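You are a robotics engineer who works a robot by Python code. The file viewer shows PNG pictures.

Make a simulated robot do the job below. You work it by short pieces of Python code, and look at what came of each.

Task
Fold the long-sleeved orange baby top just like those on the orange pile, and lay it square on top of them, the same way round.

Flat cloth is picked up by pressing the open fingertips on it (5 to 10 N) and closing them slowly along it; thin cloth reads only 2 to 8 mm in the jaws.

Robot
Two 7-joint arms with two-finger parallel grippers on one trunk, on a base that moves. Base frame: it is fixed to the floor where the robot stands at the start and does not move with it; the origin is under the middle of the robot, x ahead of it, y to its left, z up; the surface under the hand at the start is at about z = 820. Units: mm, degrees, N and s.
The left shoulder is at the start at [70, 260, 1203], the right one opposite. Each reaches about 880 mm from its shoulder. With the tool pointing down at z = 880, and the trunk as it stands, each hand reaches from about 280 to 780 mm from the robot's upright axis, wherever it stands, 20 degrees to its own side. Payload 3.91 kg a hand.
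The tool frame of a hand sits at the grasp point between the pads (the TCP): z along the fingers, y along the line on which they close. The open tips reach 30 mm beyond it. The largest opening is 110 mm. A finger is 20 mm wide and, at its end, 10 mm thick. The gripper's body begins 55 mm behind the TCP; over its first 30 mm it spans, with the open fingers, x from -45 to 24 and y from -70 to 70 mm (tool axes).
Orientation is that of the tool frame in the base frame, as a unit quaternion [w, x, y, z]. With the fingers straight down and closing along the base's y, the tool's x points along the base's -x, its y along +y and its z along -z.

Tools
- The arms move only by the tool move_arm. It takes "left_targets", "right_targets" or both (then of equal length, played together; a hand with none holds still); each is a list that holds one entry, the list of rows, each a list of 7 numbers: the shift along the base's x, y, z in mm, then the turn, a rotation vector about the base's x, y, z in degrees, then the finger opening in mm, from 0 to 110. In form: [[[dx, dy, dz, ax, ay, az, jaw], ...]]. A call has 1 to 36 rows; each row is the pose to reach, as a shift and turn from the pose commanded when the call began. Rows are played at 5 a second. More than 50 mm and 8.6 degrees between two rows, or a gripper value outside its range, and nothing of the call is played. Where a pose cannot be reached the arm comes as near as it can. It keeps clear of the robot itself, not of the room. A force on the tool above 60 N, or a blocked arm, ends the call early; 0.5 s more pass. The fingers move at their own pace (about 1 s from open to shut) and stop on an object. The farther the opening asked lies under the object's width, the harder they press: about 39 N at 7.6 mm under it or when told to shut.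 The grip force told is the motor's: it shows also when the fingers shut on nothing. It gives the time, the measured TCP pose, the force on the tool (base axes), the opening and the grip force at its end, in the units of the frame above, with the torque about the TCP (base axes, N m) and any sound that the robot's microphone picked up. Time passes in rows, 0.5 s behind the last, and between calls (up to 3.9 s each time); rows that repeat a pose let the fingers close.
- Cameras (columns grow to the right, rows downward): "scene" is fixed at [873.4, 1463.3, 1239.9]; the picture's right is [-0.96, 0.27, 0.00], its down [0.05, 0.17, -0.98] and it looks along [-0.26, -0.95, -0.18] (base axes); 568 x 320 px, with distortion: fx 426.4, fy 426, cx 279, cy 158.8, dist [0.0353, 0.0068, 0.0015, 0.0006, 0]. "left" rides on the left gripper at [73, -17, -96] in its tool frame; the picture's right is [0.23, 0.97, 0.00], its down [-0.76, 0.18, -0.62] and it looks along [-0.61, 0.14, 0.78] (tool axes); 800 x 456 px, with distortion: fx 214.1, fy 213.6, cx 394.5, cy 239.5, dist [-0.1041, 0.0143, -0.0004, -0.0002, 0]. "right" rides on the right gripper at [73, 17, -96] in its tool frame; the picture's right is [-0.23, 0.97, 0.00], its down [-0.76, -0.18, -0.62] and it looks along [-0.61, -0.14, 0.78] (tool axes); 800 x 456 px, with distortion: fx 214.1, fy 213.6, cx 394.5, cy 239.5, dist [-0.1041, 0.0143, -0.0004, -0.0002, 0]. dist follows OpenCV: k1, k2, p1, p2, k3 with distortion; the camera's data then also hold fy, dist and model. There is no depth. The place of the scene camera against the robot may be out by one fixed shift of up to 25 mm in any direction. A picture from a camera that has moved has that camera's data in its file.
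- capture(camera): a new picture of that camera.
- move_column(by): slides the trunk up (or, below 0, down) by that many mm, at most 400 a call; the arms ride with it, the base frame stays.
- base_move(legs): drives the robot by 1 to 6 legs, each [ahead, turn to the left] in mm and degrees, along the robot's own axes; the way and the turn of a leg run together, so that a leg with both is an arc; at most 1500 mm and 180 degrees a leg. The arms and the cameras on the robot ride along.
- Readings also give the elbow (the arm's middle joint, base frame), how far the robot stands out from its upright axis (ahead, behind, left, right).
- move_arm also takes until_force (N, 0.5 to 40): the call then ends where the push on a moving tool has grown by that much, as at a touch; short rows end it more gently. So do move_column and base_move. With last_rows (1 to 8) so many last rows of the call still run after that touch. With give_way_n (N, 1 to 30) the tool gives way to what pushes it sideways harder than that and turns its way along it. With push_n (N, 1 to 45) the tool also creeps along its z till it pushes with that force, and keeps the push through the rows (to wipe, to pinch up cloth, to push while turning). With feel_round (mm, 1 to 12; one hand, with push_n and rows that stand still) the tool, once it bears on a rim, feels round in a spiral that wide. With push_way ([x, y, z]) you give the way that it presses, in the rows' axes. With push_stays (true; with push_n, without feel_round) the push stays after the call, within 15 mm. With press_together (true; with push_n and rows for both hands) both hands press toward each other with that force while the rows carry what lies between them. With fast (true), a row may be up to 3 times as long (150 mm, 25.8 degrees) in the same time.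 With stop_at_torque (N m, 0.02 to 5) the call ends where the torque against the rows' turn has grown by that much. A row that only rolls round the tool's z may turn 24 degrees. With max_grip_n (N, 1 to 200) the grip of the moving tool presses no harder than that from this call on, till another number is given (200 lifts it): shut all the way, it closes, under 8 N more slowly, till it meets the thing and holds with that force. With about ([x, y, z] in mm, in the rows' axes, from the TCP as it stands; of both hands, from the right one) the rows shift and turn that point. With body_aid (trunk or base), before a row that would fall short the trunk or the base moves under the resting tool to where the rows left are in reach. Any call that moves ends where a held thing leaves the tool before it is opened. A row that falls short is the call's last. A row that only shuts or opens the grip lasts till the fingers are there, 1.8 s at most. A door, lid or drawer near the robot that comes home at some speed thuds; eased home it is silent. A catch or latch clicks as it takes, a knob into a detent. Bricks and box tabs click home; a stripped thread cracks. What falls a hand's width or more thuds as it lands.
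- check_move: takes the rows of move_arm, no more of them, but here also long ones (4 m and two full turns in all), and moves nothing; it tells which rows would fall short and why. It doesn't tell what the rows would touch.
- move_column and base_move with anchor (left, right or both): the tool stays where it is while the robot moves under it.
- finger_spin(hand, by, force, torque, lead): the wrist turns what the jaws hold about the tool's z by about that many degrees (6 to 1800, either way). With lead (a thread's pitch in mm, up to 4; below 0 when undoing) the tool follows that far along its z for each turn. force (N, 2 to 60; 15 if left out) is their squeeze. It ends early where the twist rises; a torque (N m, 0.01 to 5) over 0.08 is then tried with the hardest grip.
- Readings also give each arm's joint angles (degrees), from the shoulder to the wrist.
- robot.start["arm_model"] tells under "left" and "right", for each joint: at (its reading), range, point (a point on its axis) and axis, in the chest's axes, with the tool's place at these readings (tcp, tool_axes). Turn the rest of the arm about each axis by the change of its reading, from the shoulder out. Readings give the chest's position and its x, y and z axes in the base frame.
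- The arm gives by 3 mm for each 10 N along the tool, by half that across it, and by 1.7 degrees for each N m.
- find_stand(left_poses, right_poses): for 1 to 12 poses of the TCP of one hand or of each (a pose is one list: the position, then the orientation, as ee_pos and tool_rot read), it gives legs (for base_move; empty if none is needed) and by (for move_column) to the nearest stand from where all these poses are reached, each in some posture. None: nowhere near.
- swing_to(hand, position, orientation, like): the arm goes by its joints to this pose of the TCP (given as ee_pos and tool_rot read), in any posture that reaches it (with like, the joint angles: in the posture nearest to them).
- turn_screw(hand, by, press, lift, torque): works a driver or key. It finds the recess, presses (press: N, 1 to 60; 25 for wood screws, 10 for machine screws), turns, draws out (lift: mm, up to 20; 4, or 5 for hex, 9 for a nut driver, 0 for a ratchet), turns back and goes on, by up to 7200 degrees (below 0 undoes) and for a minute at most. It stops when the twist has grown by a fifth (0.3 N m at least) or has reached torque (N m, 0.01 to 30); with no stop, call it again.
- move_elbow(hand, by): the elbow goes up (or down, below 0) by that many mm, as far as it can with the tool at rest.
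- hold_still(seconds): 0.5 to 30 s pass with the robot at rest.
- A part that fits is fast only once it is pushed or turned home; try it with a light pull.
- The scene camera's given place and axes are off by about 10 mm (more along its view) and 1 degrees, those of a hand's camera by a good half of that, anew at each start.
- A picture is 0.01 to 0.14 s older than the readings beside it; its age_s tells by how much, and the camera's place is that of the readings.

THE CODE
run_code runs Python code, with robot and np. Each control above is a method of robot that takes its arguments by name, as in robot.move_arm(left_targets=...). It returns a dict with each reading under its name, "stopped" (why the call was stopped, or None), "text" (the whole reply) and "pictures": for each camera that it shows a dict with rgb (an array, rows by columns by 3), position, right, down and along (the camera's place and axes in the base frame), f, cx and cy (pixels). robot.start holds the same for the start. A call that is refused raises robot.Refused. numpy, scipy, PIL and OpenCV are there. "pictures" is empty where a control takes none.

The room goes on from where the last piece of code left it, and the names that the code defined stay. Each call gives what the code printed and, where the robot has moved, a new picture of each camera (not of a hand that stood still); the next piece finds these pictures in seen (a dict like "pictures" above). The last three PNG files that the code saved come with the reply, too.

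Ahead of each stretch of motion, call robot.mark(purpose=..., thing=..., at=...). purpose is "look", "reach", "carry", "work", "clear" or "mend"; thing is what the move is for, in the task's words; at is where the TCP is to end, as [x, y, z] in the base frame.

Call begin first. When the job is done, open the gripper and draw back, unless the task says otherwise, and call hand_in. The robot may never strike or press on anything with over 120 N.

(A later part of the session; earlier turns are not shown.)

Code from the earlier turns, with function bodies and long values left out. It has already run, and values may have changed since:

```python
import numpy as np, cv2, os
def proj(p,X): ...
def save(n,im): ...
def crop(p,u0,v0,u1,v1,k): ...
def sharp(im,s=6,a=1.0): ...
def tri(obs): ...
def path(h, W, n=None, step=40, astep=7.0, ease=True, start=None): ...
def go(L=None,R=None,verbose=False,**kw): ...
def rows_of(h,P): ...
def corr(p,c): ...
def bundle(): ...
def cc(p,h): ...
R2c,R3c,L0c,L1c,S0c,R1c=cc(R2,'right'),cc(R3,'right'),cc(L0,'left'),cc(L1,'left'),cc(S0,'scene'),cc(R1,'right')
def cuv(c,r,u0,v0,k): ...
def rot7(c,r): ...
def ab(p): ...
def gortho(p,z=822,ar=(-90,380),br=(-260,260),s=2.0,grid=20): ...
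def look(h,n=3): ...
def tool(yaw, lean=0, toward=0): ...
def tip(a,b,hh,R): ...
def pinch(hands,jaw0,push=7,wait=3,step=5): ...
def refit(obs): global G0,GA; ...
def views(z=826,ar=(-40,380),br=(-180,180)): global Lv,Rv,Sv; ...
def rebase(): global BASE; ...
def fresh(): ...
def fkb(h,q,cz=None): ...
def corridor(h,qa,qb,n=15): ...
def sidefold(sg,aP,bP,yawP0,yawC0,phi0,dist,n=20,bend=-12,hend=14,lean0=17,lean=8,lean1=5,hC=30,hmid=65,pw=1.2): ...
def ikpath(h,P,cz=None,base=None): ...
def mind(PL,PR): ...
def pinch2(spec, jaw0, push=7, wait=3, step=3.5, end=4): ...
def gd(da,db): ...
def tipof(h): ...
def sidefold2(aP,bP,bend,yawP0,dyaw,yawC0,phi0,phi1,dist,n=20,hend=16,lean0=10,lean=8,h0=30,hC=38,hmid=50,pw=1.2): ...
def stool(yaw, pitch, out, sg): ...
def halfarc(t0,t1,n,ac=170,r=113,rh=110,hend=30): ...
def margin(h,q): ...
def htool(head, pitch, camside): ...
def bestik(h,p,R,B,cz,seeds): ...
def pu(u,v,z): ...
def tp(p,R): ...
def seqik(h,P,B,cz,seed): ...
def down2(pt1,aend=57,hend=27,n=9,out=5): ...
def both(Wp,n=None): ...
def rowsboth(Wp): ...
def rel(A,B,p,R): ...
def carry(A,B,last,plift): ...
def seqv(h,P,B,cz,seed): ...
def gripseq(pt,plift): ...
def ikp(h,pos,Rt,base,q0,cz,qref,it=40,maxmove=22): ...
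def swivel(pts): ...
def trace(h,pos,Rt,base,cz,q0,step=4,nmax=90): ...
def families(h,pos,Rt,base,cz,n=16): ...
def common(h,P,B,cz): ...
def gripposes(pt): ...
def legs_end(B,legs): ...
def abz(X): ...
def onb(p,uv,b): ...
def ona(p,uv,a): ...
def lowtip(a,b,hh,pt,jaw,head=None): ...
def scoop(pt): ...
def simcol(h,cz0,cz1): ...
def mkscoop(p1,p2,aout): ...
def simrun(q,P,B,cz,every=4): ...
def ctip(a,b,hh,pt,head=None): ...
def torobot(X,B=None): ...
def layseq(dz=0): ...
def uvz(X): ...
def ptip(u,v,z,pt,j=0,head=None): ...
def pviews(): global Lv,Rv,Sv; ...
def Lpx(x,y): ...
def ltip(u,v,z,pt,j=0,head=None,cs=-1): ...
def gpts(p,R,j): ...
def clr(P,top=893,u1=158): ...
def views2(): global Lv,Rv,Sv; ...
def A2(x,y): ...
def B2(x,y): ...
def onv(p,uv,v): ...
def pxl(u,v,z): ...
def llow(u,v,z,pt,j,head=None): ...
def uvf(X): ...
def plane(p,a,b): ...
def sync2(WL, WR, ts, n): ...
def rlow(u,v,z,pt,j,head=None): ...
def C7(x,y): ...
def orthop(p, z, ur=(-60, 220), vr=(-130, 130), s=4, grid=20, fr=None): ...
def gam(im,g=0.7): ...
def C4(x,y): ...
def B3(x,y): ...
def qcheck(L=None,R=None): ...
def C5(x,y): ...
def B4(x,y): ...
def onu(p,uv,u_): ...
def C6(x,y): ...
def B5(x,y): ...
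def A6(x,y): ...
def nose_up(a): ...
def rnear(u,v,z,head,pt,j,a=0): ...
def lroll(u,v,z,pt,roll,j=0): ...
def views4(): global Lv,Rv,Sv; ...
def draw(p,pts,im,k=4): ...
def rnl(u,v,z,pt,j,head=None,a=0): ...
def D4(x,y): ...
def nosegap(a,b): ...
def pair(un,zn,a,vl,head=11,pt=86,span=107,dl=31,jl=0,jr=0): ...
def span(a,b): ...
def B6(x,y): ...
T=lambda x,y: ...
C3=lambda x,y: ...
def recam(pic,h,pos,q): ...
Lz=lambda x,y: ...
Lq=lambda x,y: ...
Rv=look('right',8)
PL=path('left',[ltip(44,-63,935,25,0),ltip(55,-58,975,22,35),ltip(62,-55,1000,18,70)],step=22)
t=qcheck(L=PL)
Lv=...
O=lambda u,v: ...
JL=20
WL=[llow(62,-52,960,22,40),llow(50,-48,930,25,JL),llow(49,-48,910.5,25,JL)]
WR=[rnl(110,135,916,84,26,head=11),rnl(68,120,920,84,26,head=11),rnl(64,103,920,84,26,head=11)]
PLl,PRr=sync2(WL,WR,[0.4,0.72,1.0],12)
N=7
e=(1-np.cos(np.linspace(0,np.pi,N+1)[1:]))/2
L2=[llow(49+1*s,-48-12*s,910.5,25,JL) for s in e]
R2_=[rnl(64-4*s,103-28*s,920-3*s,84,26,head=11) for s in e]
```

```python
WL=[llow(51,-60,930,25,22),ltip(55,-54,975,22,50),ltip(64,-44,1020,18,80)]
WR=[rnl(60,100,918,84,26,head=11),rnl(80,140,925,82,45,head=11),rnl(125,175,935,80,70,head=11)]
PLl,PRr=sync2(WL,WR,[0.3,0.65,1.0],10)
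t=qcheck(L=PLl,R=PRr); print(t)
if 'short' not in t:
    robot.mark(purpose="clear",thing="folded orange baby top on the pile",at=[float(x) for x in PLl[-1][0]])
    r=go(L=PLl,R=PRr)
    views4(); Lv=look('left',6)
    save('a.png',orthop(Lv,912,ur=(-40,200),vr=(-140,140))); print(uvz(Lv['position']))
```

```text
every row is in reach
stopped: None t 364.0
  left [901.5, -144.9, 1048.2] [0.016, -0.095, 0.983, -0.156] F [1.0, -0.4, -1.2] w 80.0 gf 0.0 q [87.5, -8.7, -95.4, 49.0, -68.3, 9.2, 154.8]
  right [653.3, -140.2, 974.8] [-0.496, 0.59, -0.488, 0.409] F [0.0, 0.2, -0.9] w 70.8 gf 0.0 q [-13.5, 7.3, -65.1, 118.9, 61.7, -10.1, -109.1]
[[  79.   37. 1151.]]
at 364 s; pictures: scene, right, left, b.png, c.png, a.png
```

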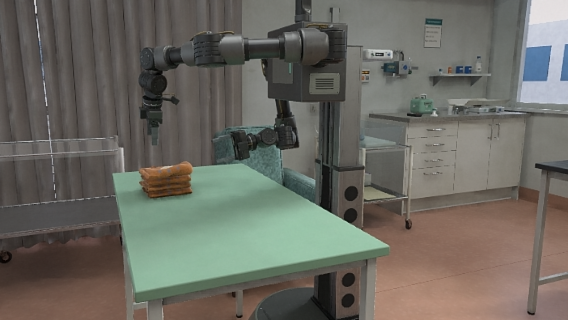

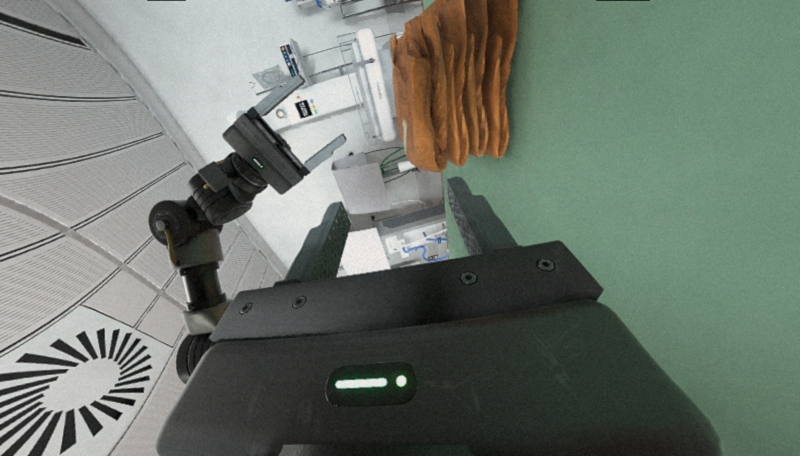

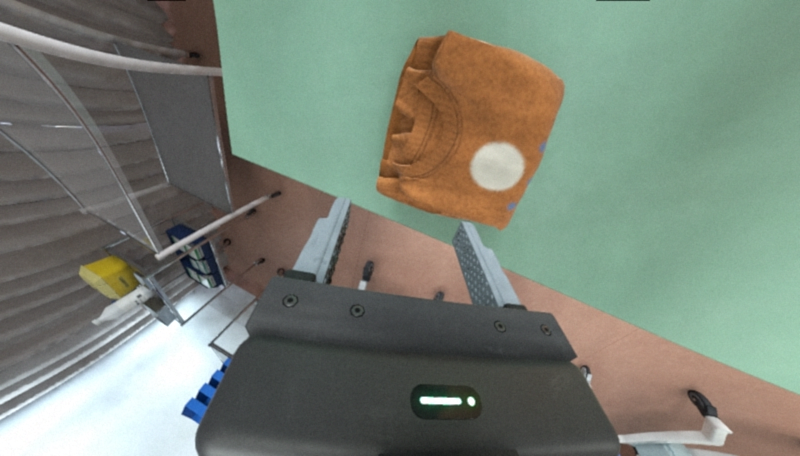

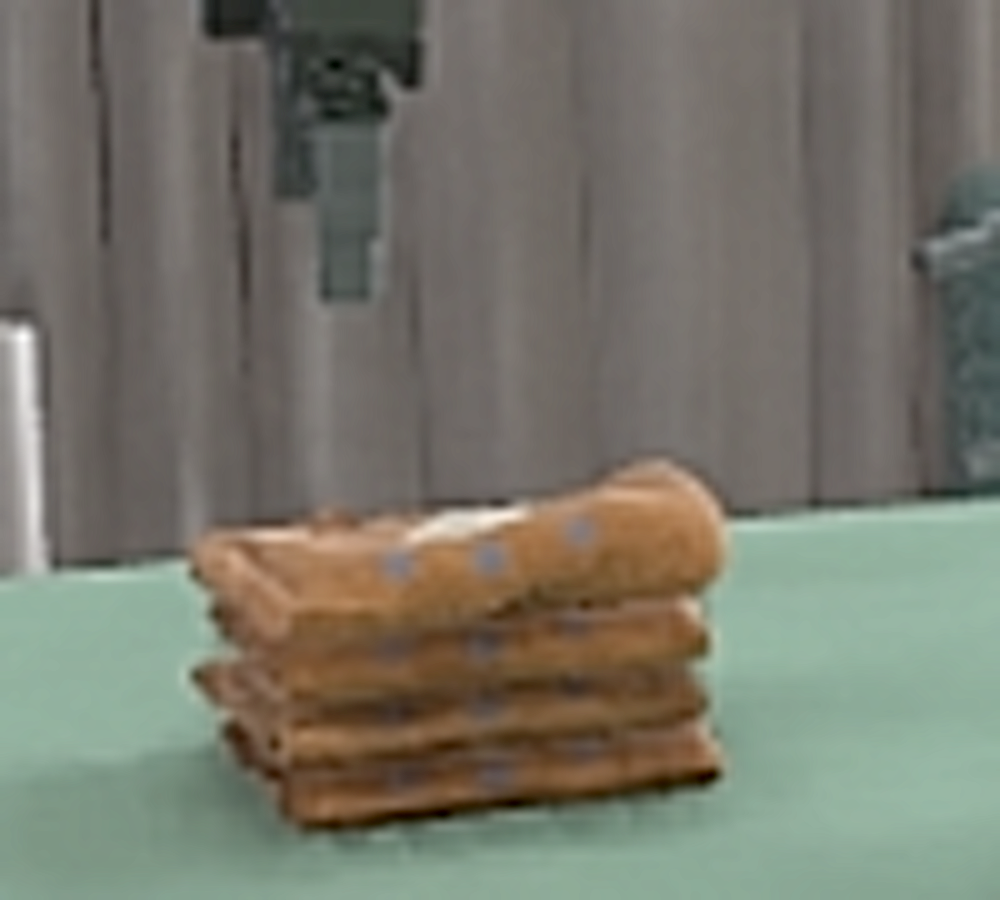

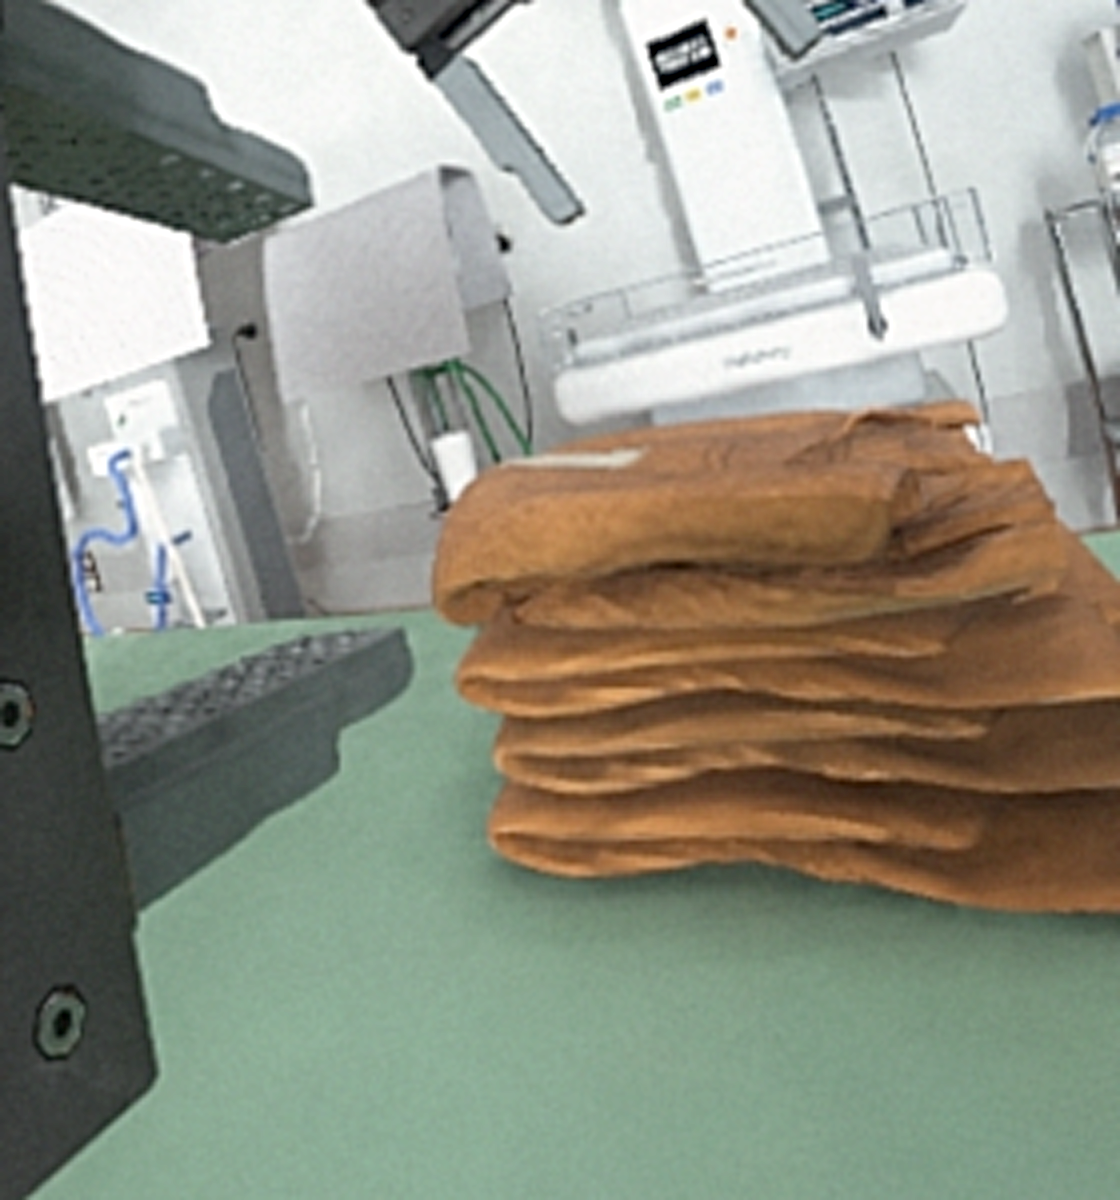

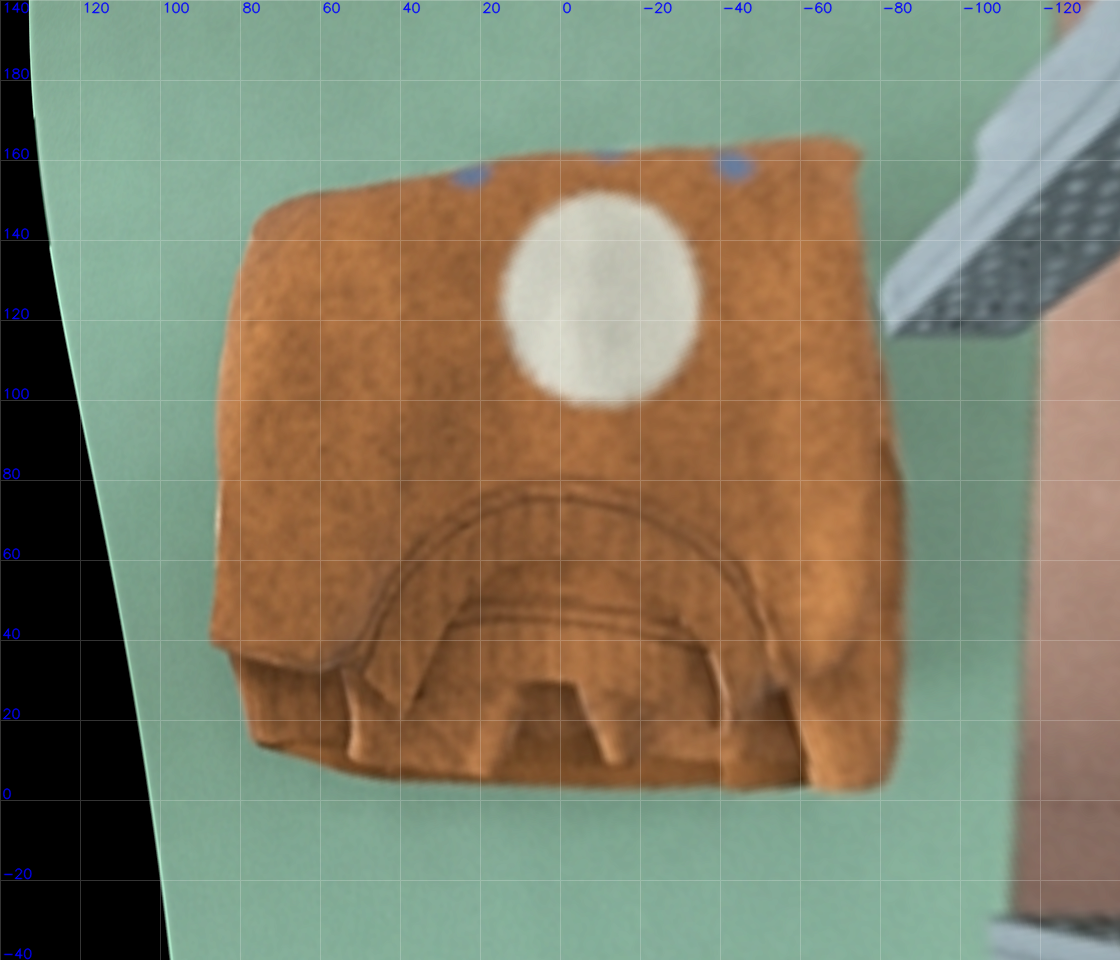

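```python
Sv=look('scene',16)
a=gam(sharp(crop(S0c,130,150,205,205,10),9,0.8),0.8); b=gam(sharp(crop(Sv,130,150,205,205,10),9,0.8),0.8)
save('b.png',np.hstack([a,b]))
save('a.png',np.hstack([cv2.resize(S0c['rgb'].astype(np.uint8),None,fx=1.4,fy=1.4),cv2.resize(Sv['rgb'].astype(np.uint8),None,fx=1.4,fy=1.4)]))
WL=[ltip(230,50,1080,28,80)]; WR=[rnl(40,215,1000,72,70,head=16)]
PLl,PRr=sync2(WL,WR,[1.0],8); print(qcheck(L=PLl,R=PRr))
```

```text
right hand would fall short: row 7, 8 (row 7: joint 4 at its end (1 is at the shoulder); short by 6.0 mm and 0.0 degrees; the last pose is in reach with the trunk moved by 50.0 mm; with body_aid the robot looks for a place from which the rows are in reach)
at 364 s; pictures: scene, b.png, a.png
```

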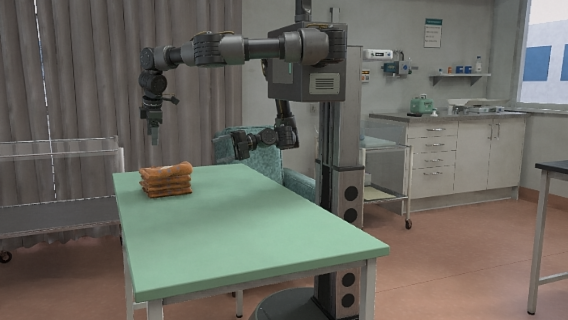

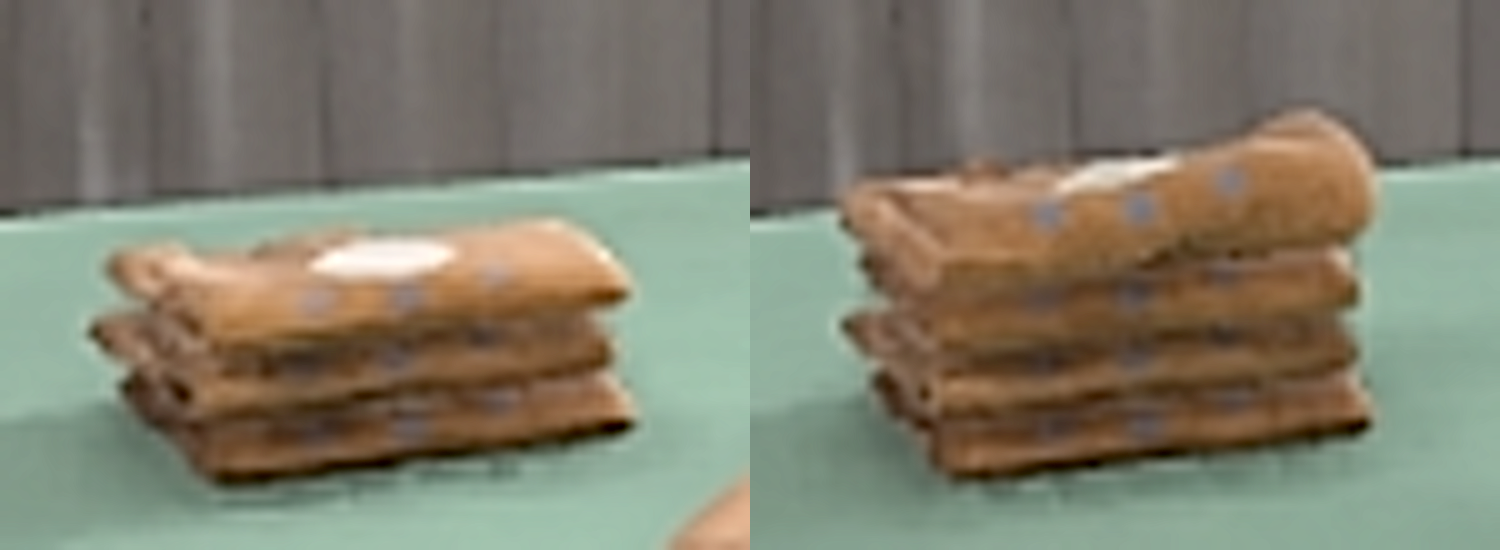

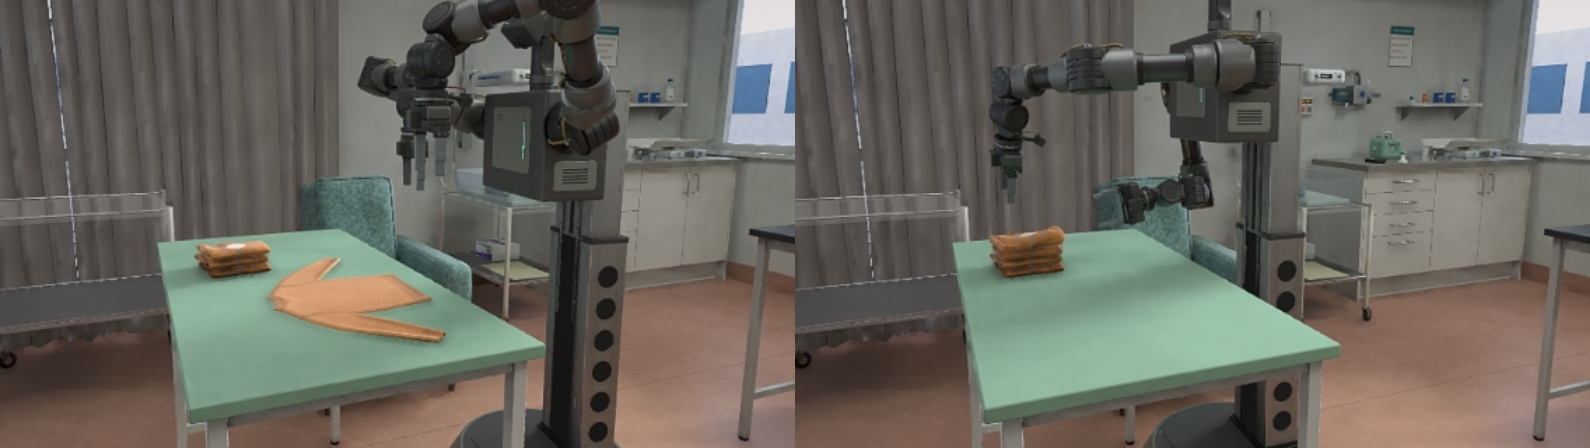

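```python
WL=[ltip(210,30,1085,26,80)]; WR=[rnl(130,225,955,79,70,head=11)]
PLl,PRr=sync2(WL,WR,[1.0],7); t=qcheck(L=PLl,R=PRr); print(t)
if 'short' not in t:
    robot.mark(purpose="clear",thing="folded orange baby top on the pile",at=[float(x) for x in PLl[-1][0]])
    r=go(L=PLl,R=PRr)
    views4(); Lv=look('left',6)
    save('a.png',sharp(crop(Lv,250,60,500,260,4),5,0.6))
```

```text
every row is in reach
stopped: None t 365.9
  left [800.4, -12.5, 1112.3] [0.022, -0.094, 0.97, -0.223] F [1.3, -0.6, -1.1] w 80.0 gf 0.1 q [86.5, 25.2, -82.3, 102.8, -71.1, 1.4, 172.9]
  right [603.5, -145.4, 994.9] [-0.491, 0.595, -0.49, 0.406] F [0.2, 0.5, -1.2] w 70.8 gf 0.0 q [-19.8, 7.6, -69.5, 125.6, 64.4, -5.9, -116.4]
at 366 s; pictures: scene, right, left, b.png, c.png, a.png
```

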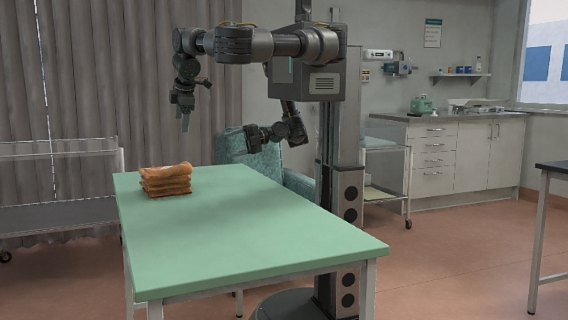

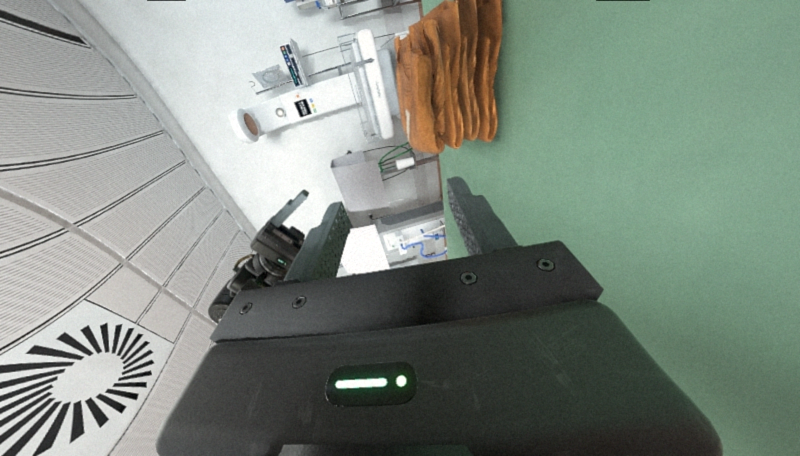

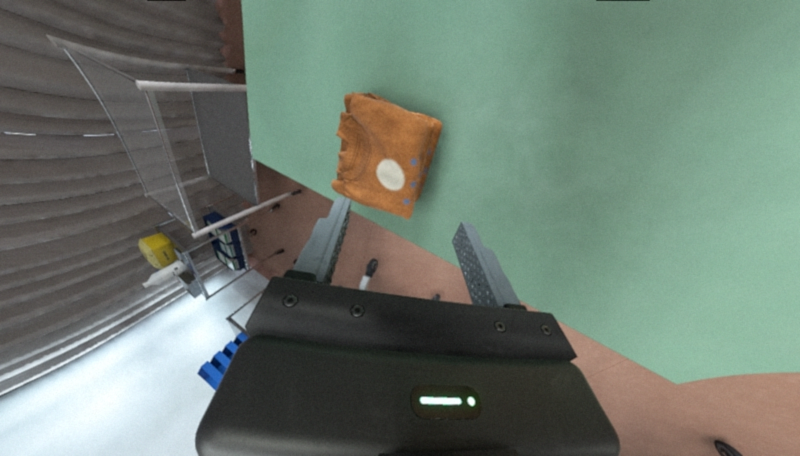

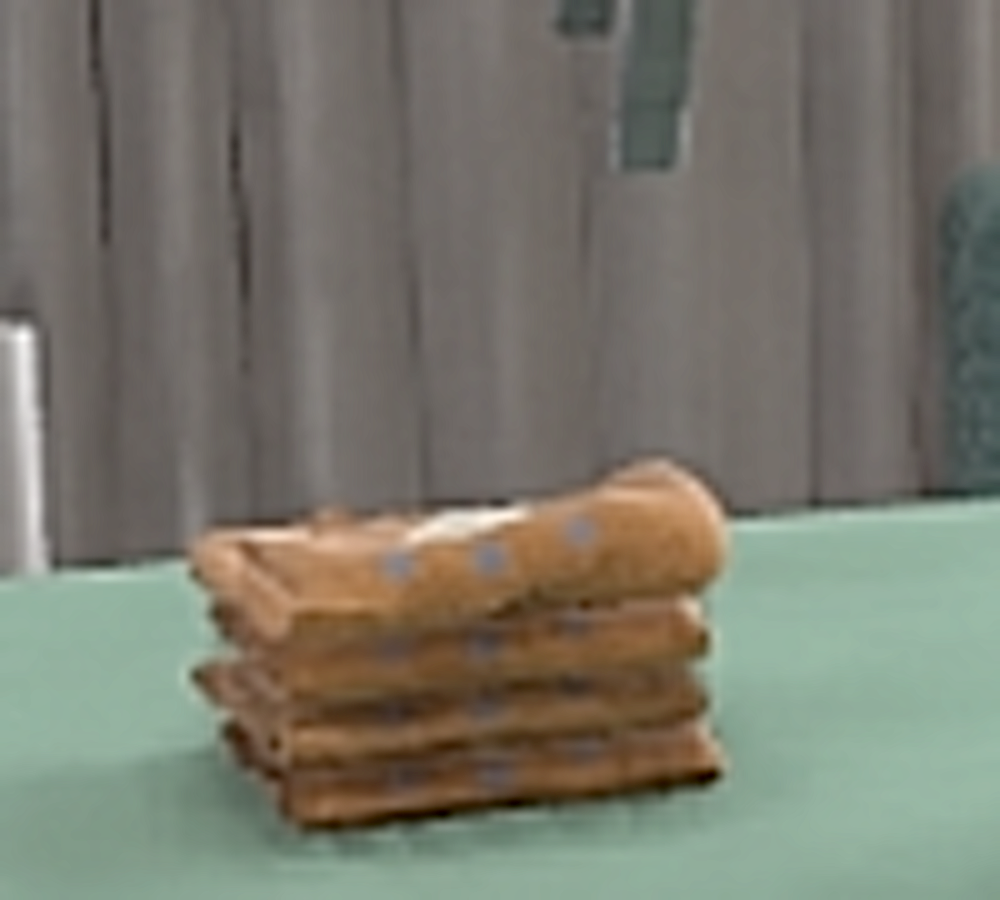

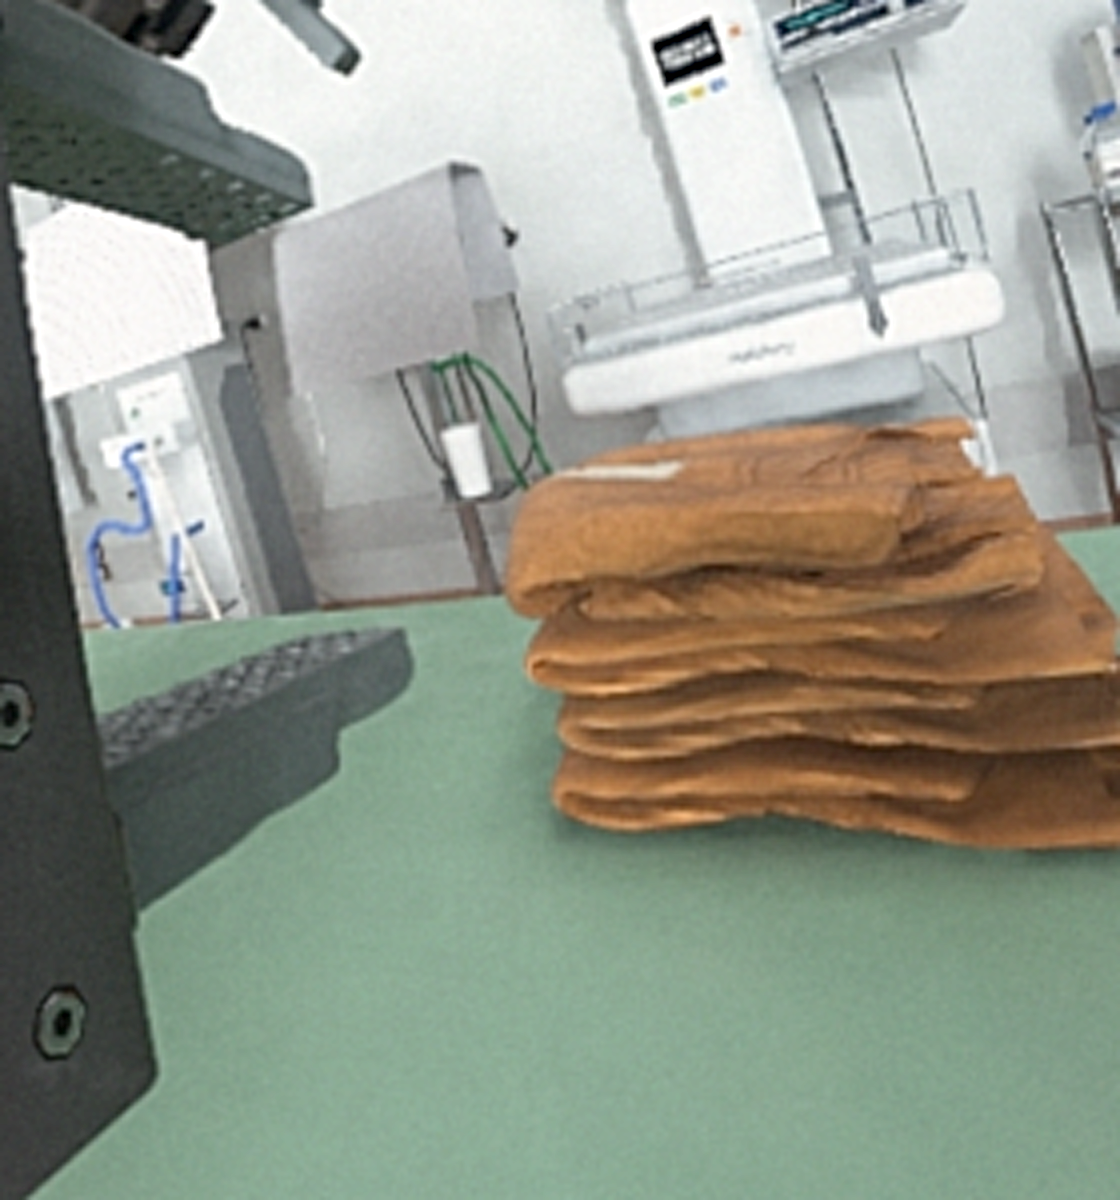

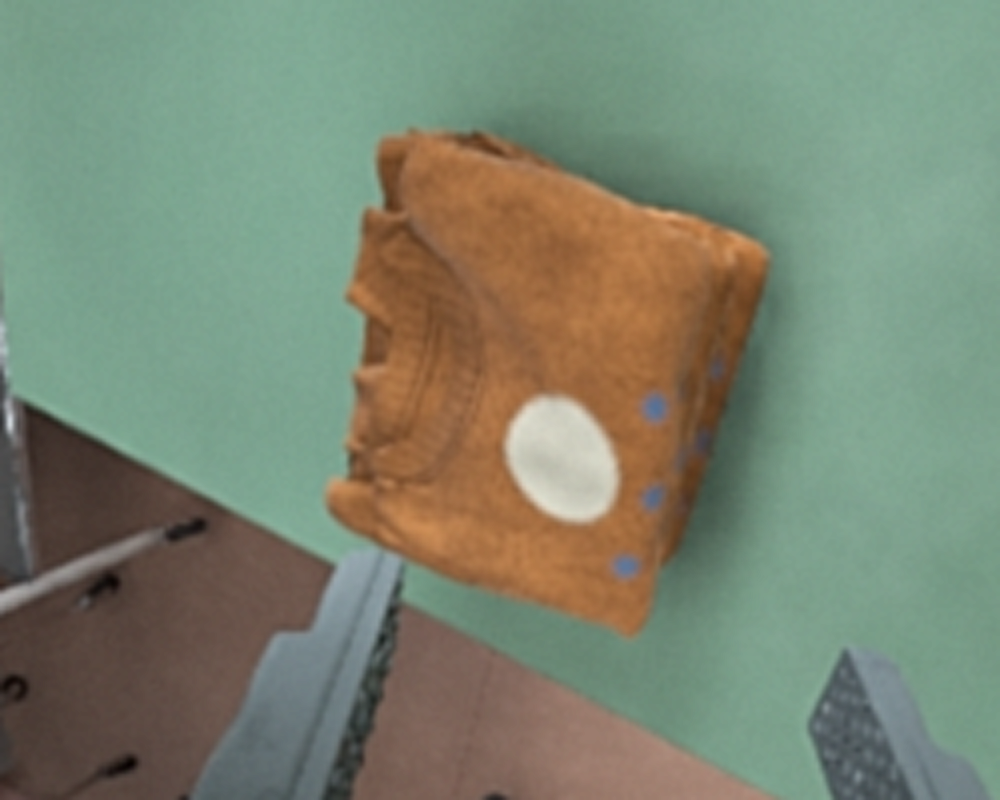

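Request:
hand_in()

```text
Handed in.
```

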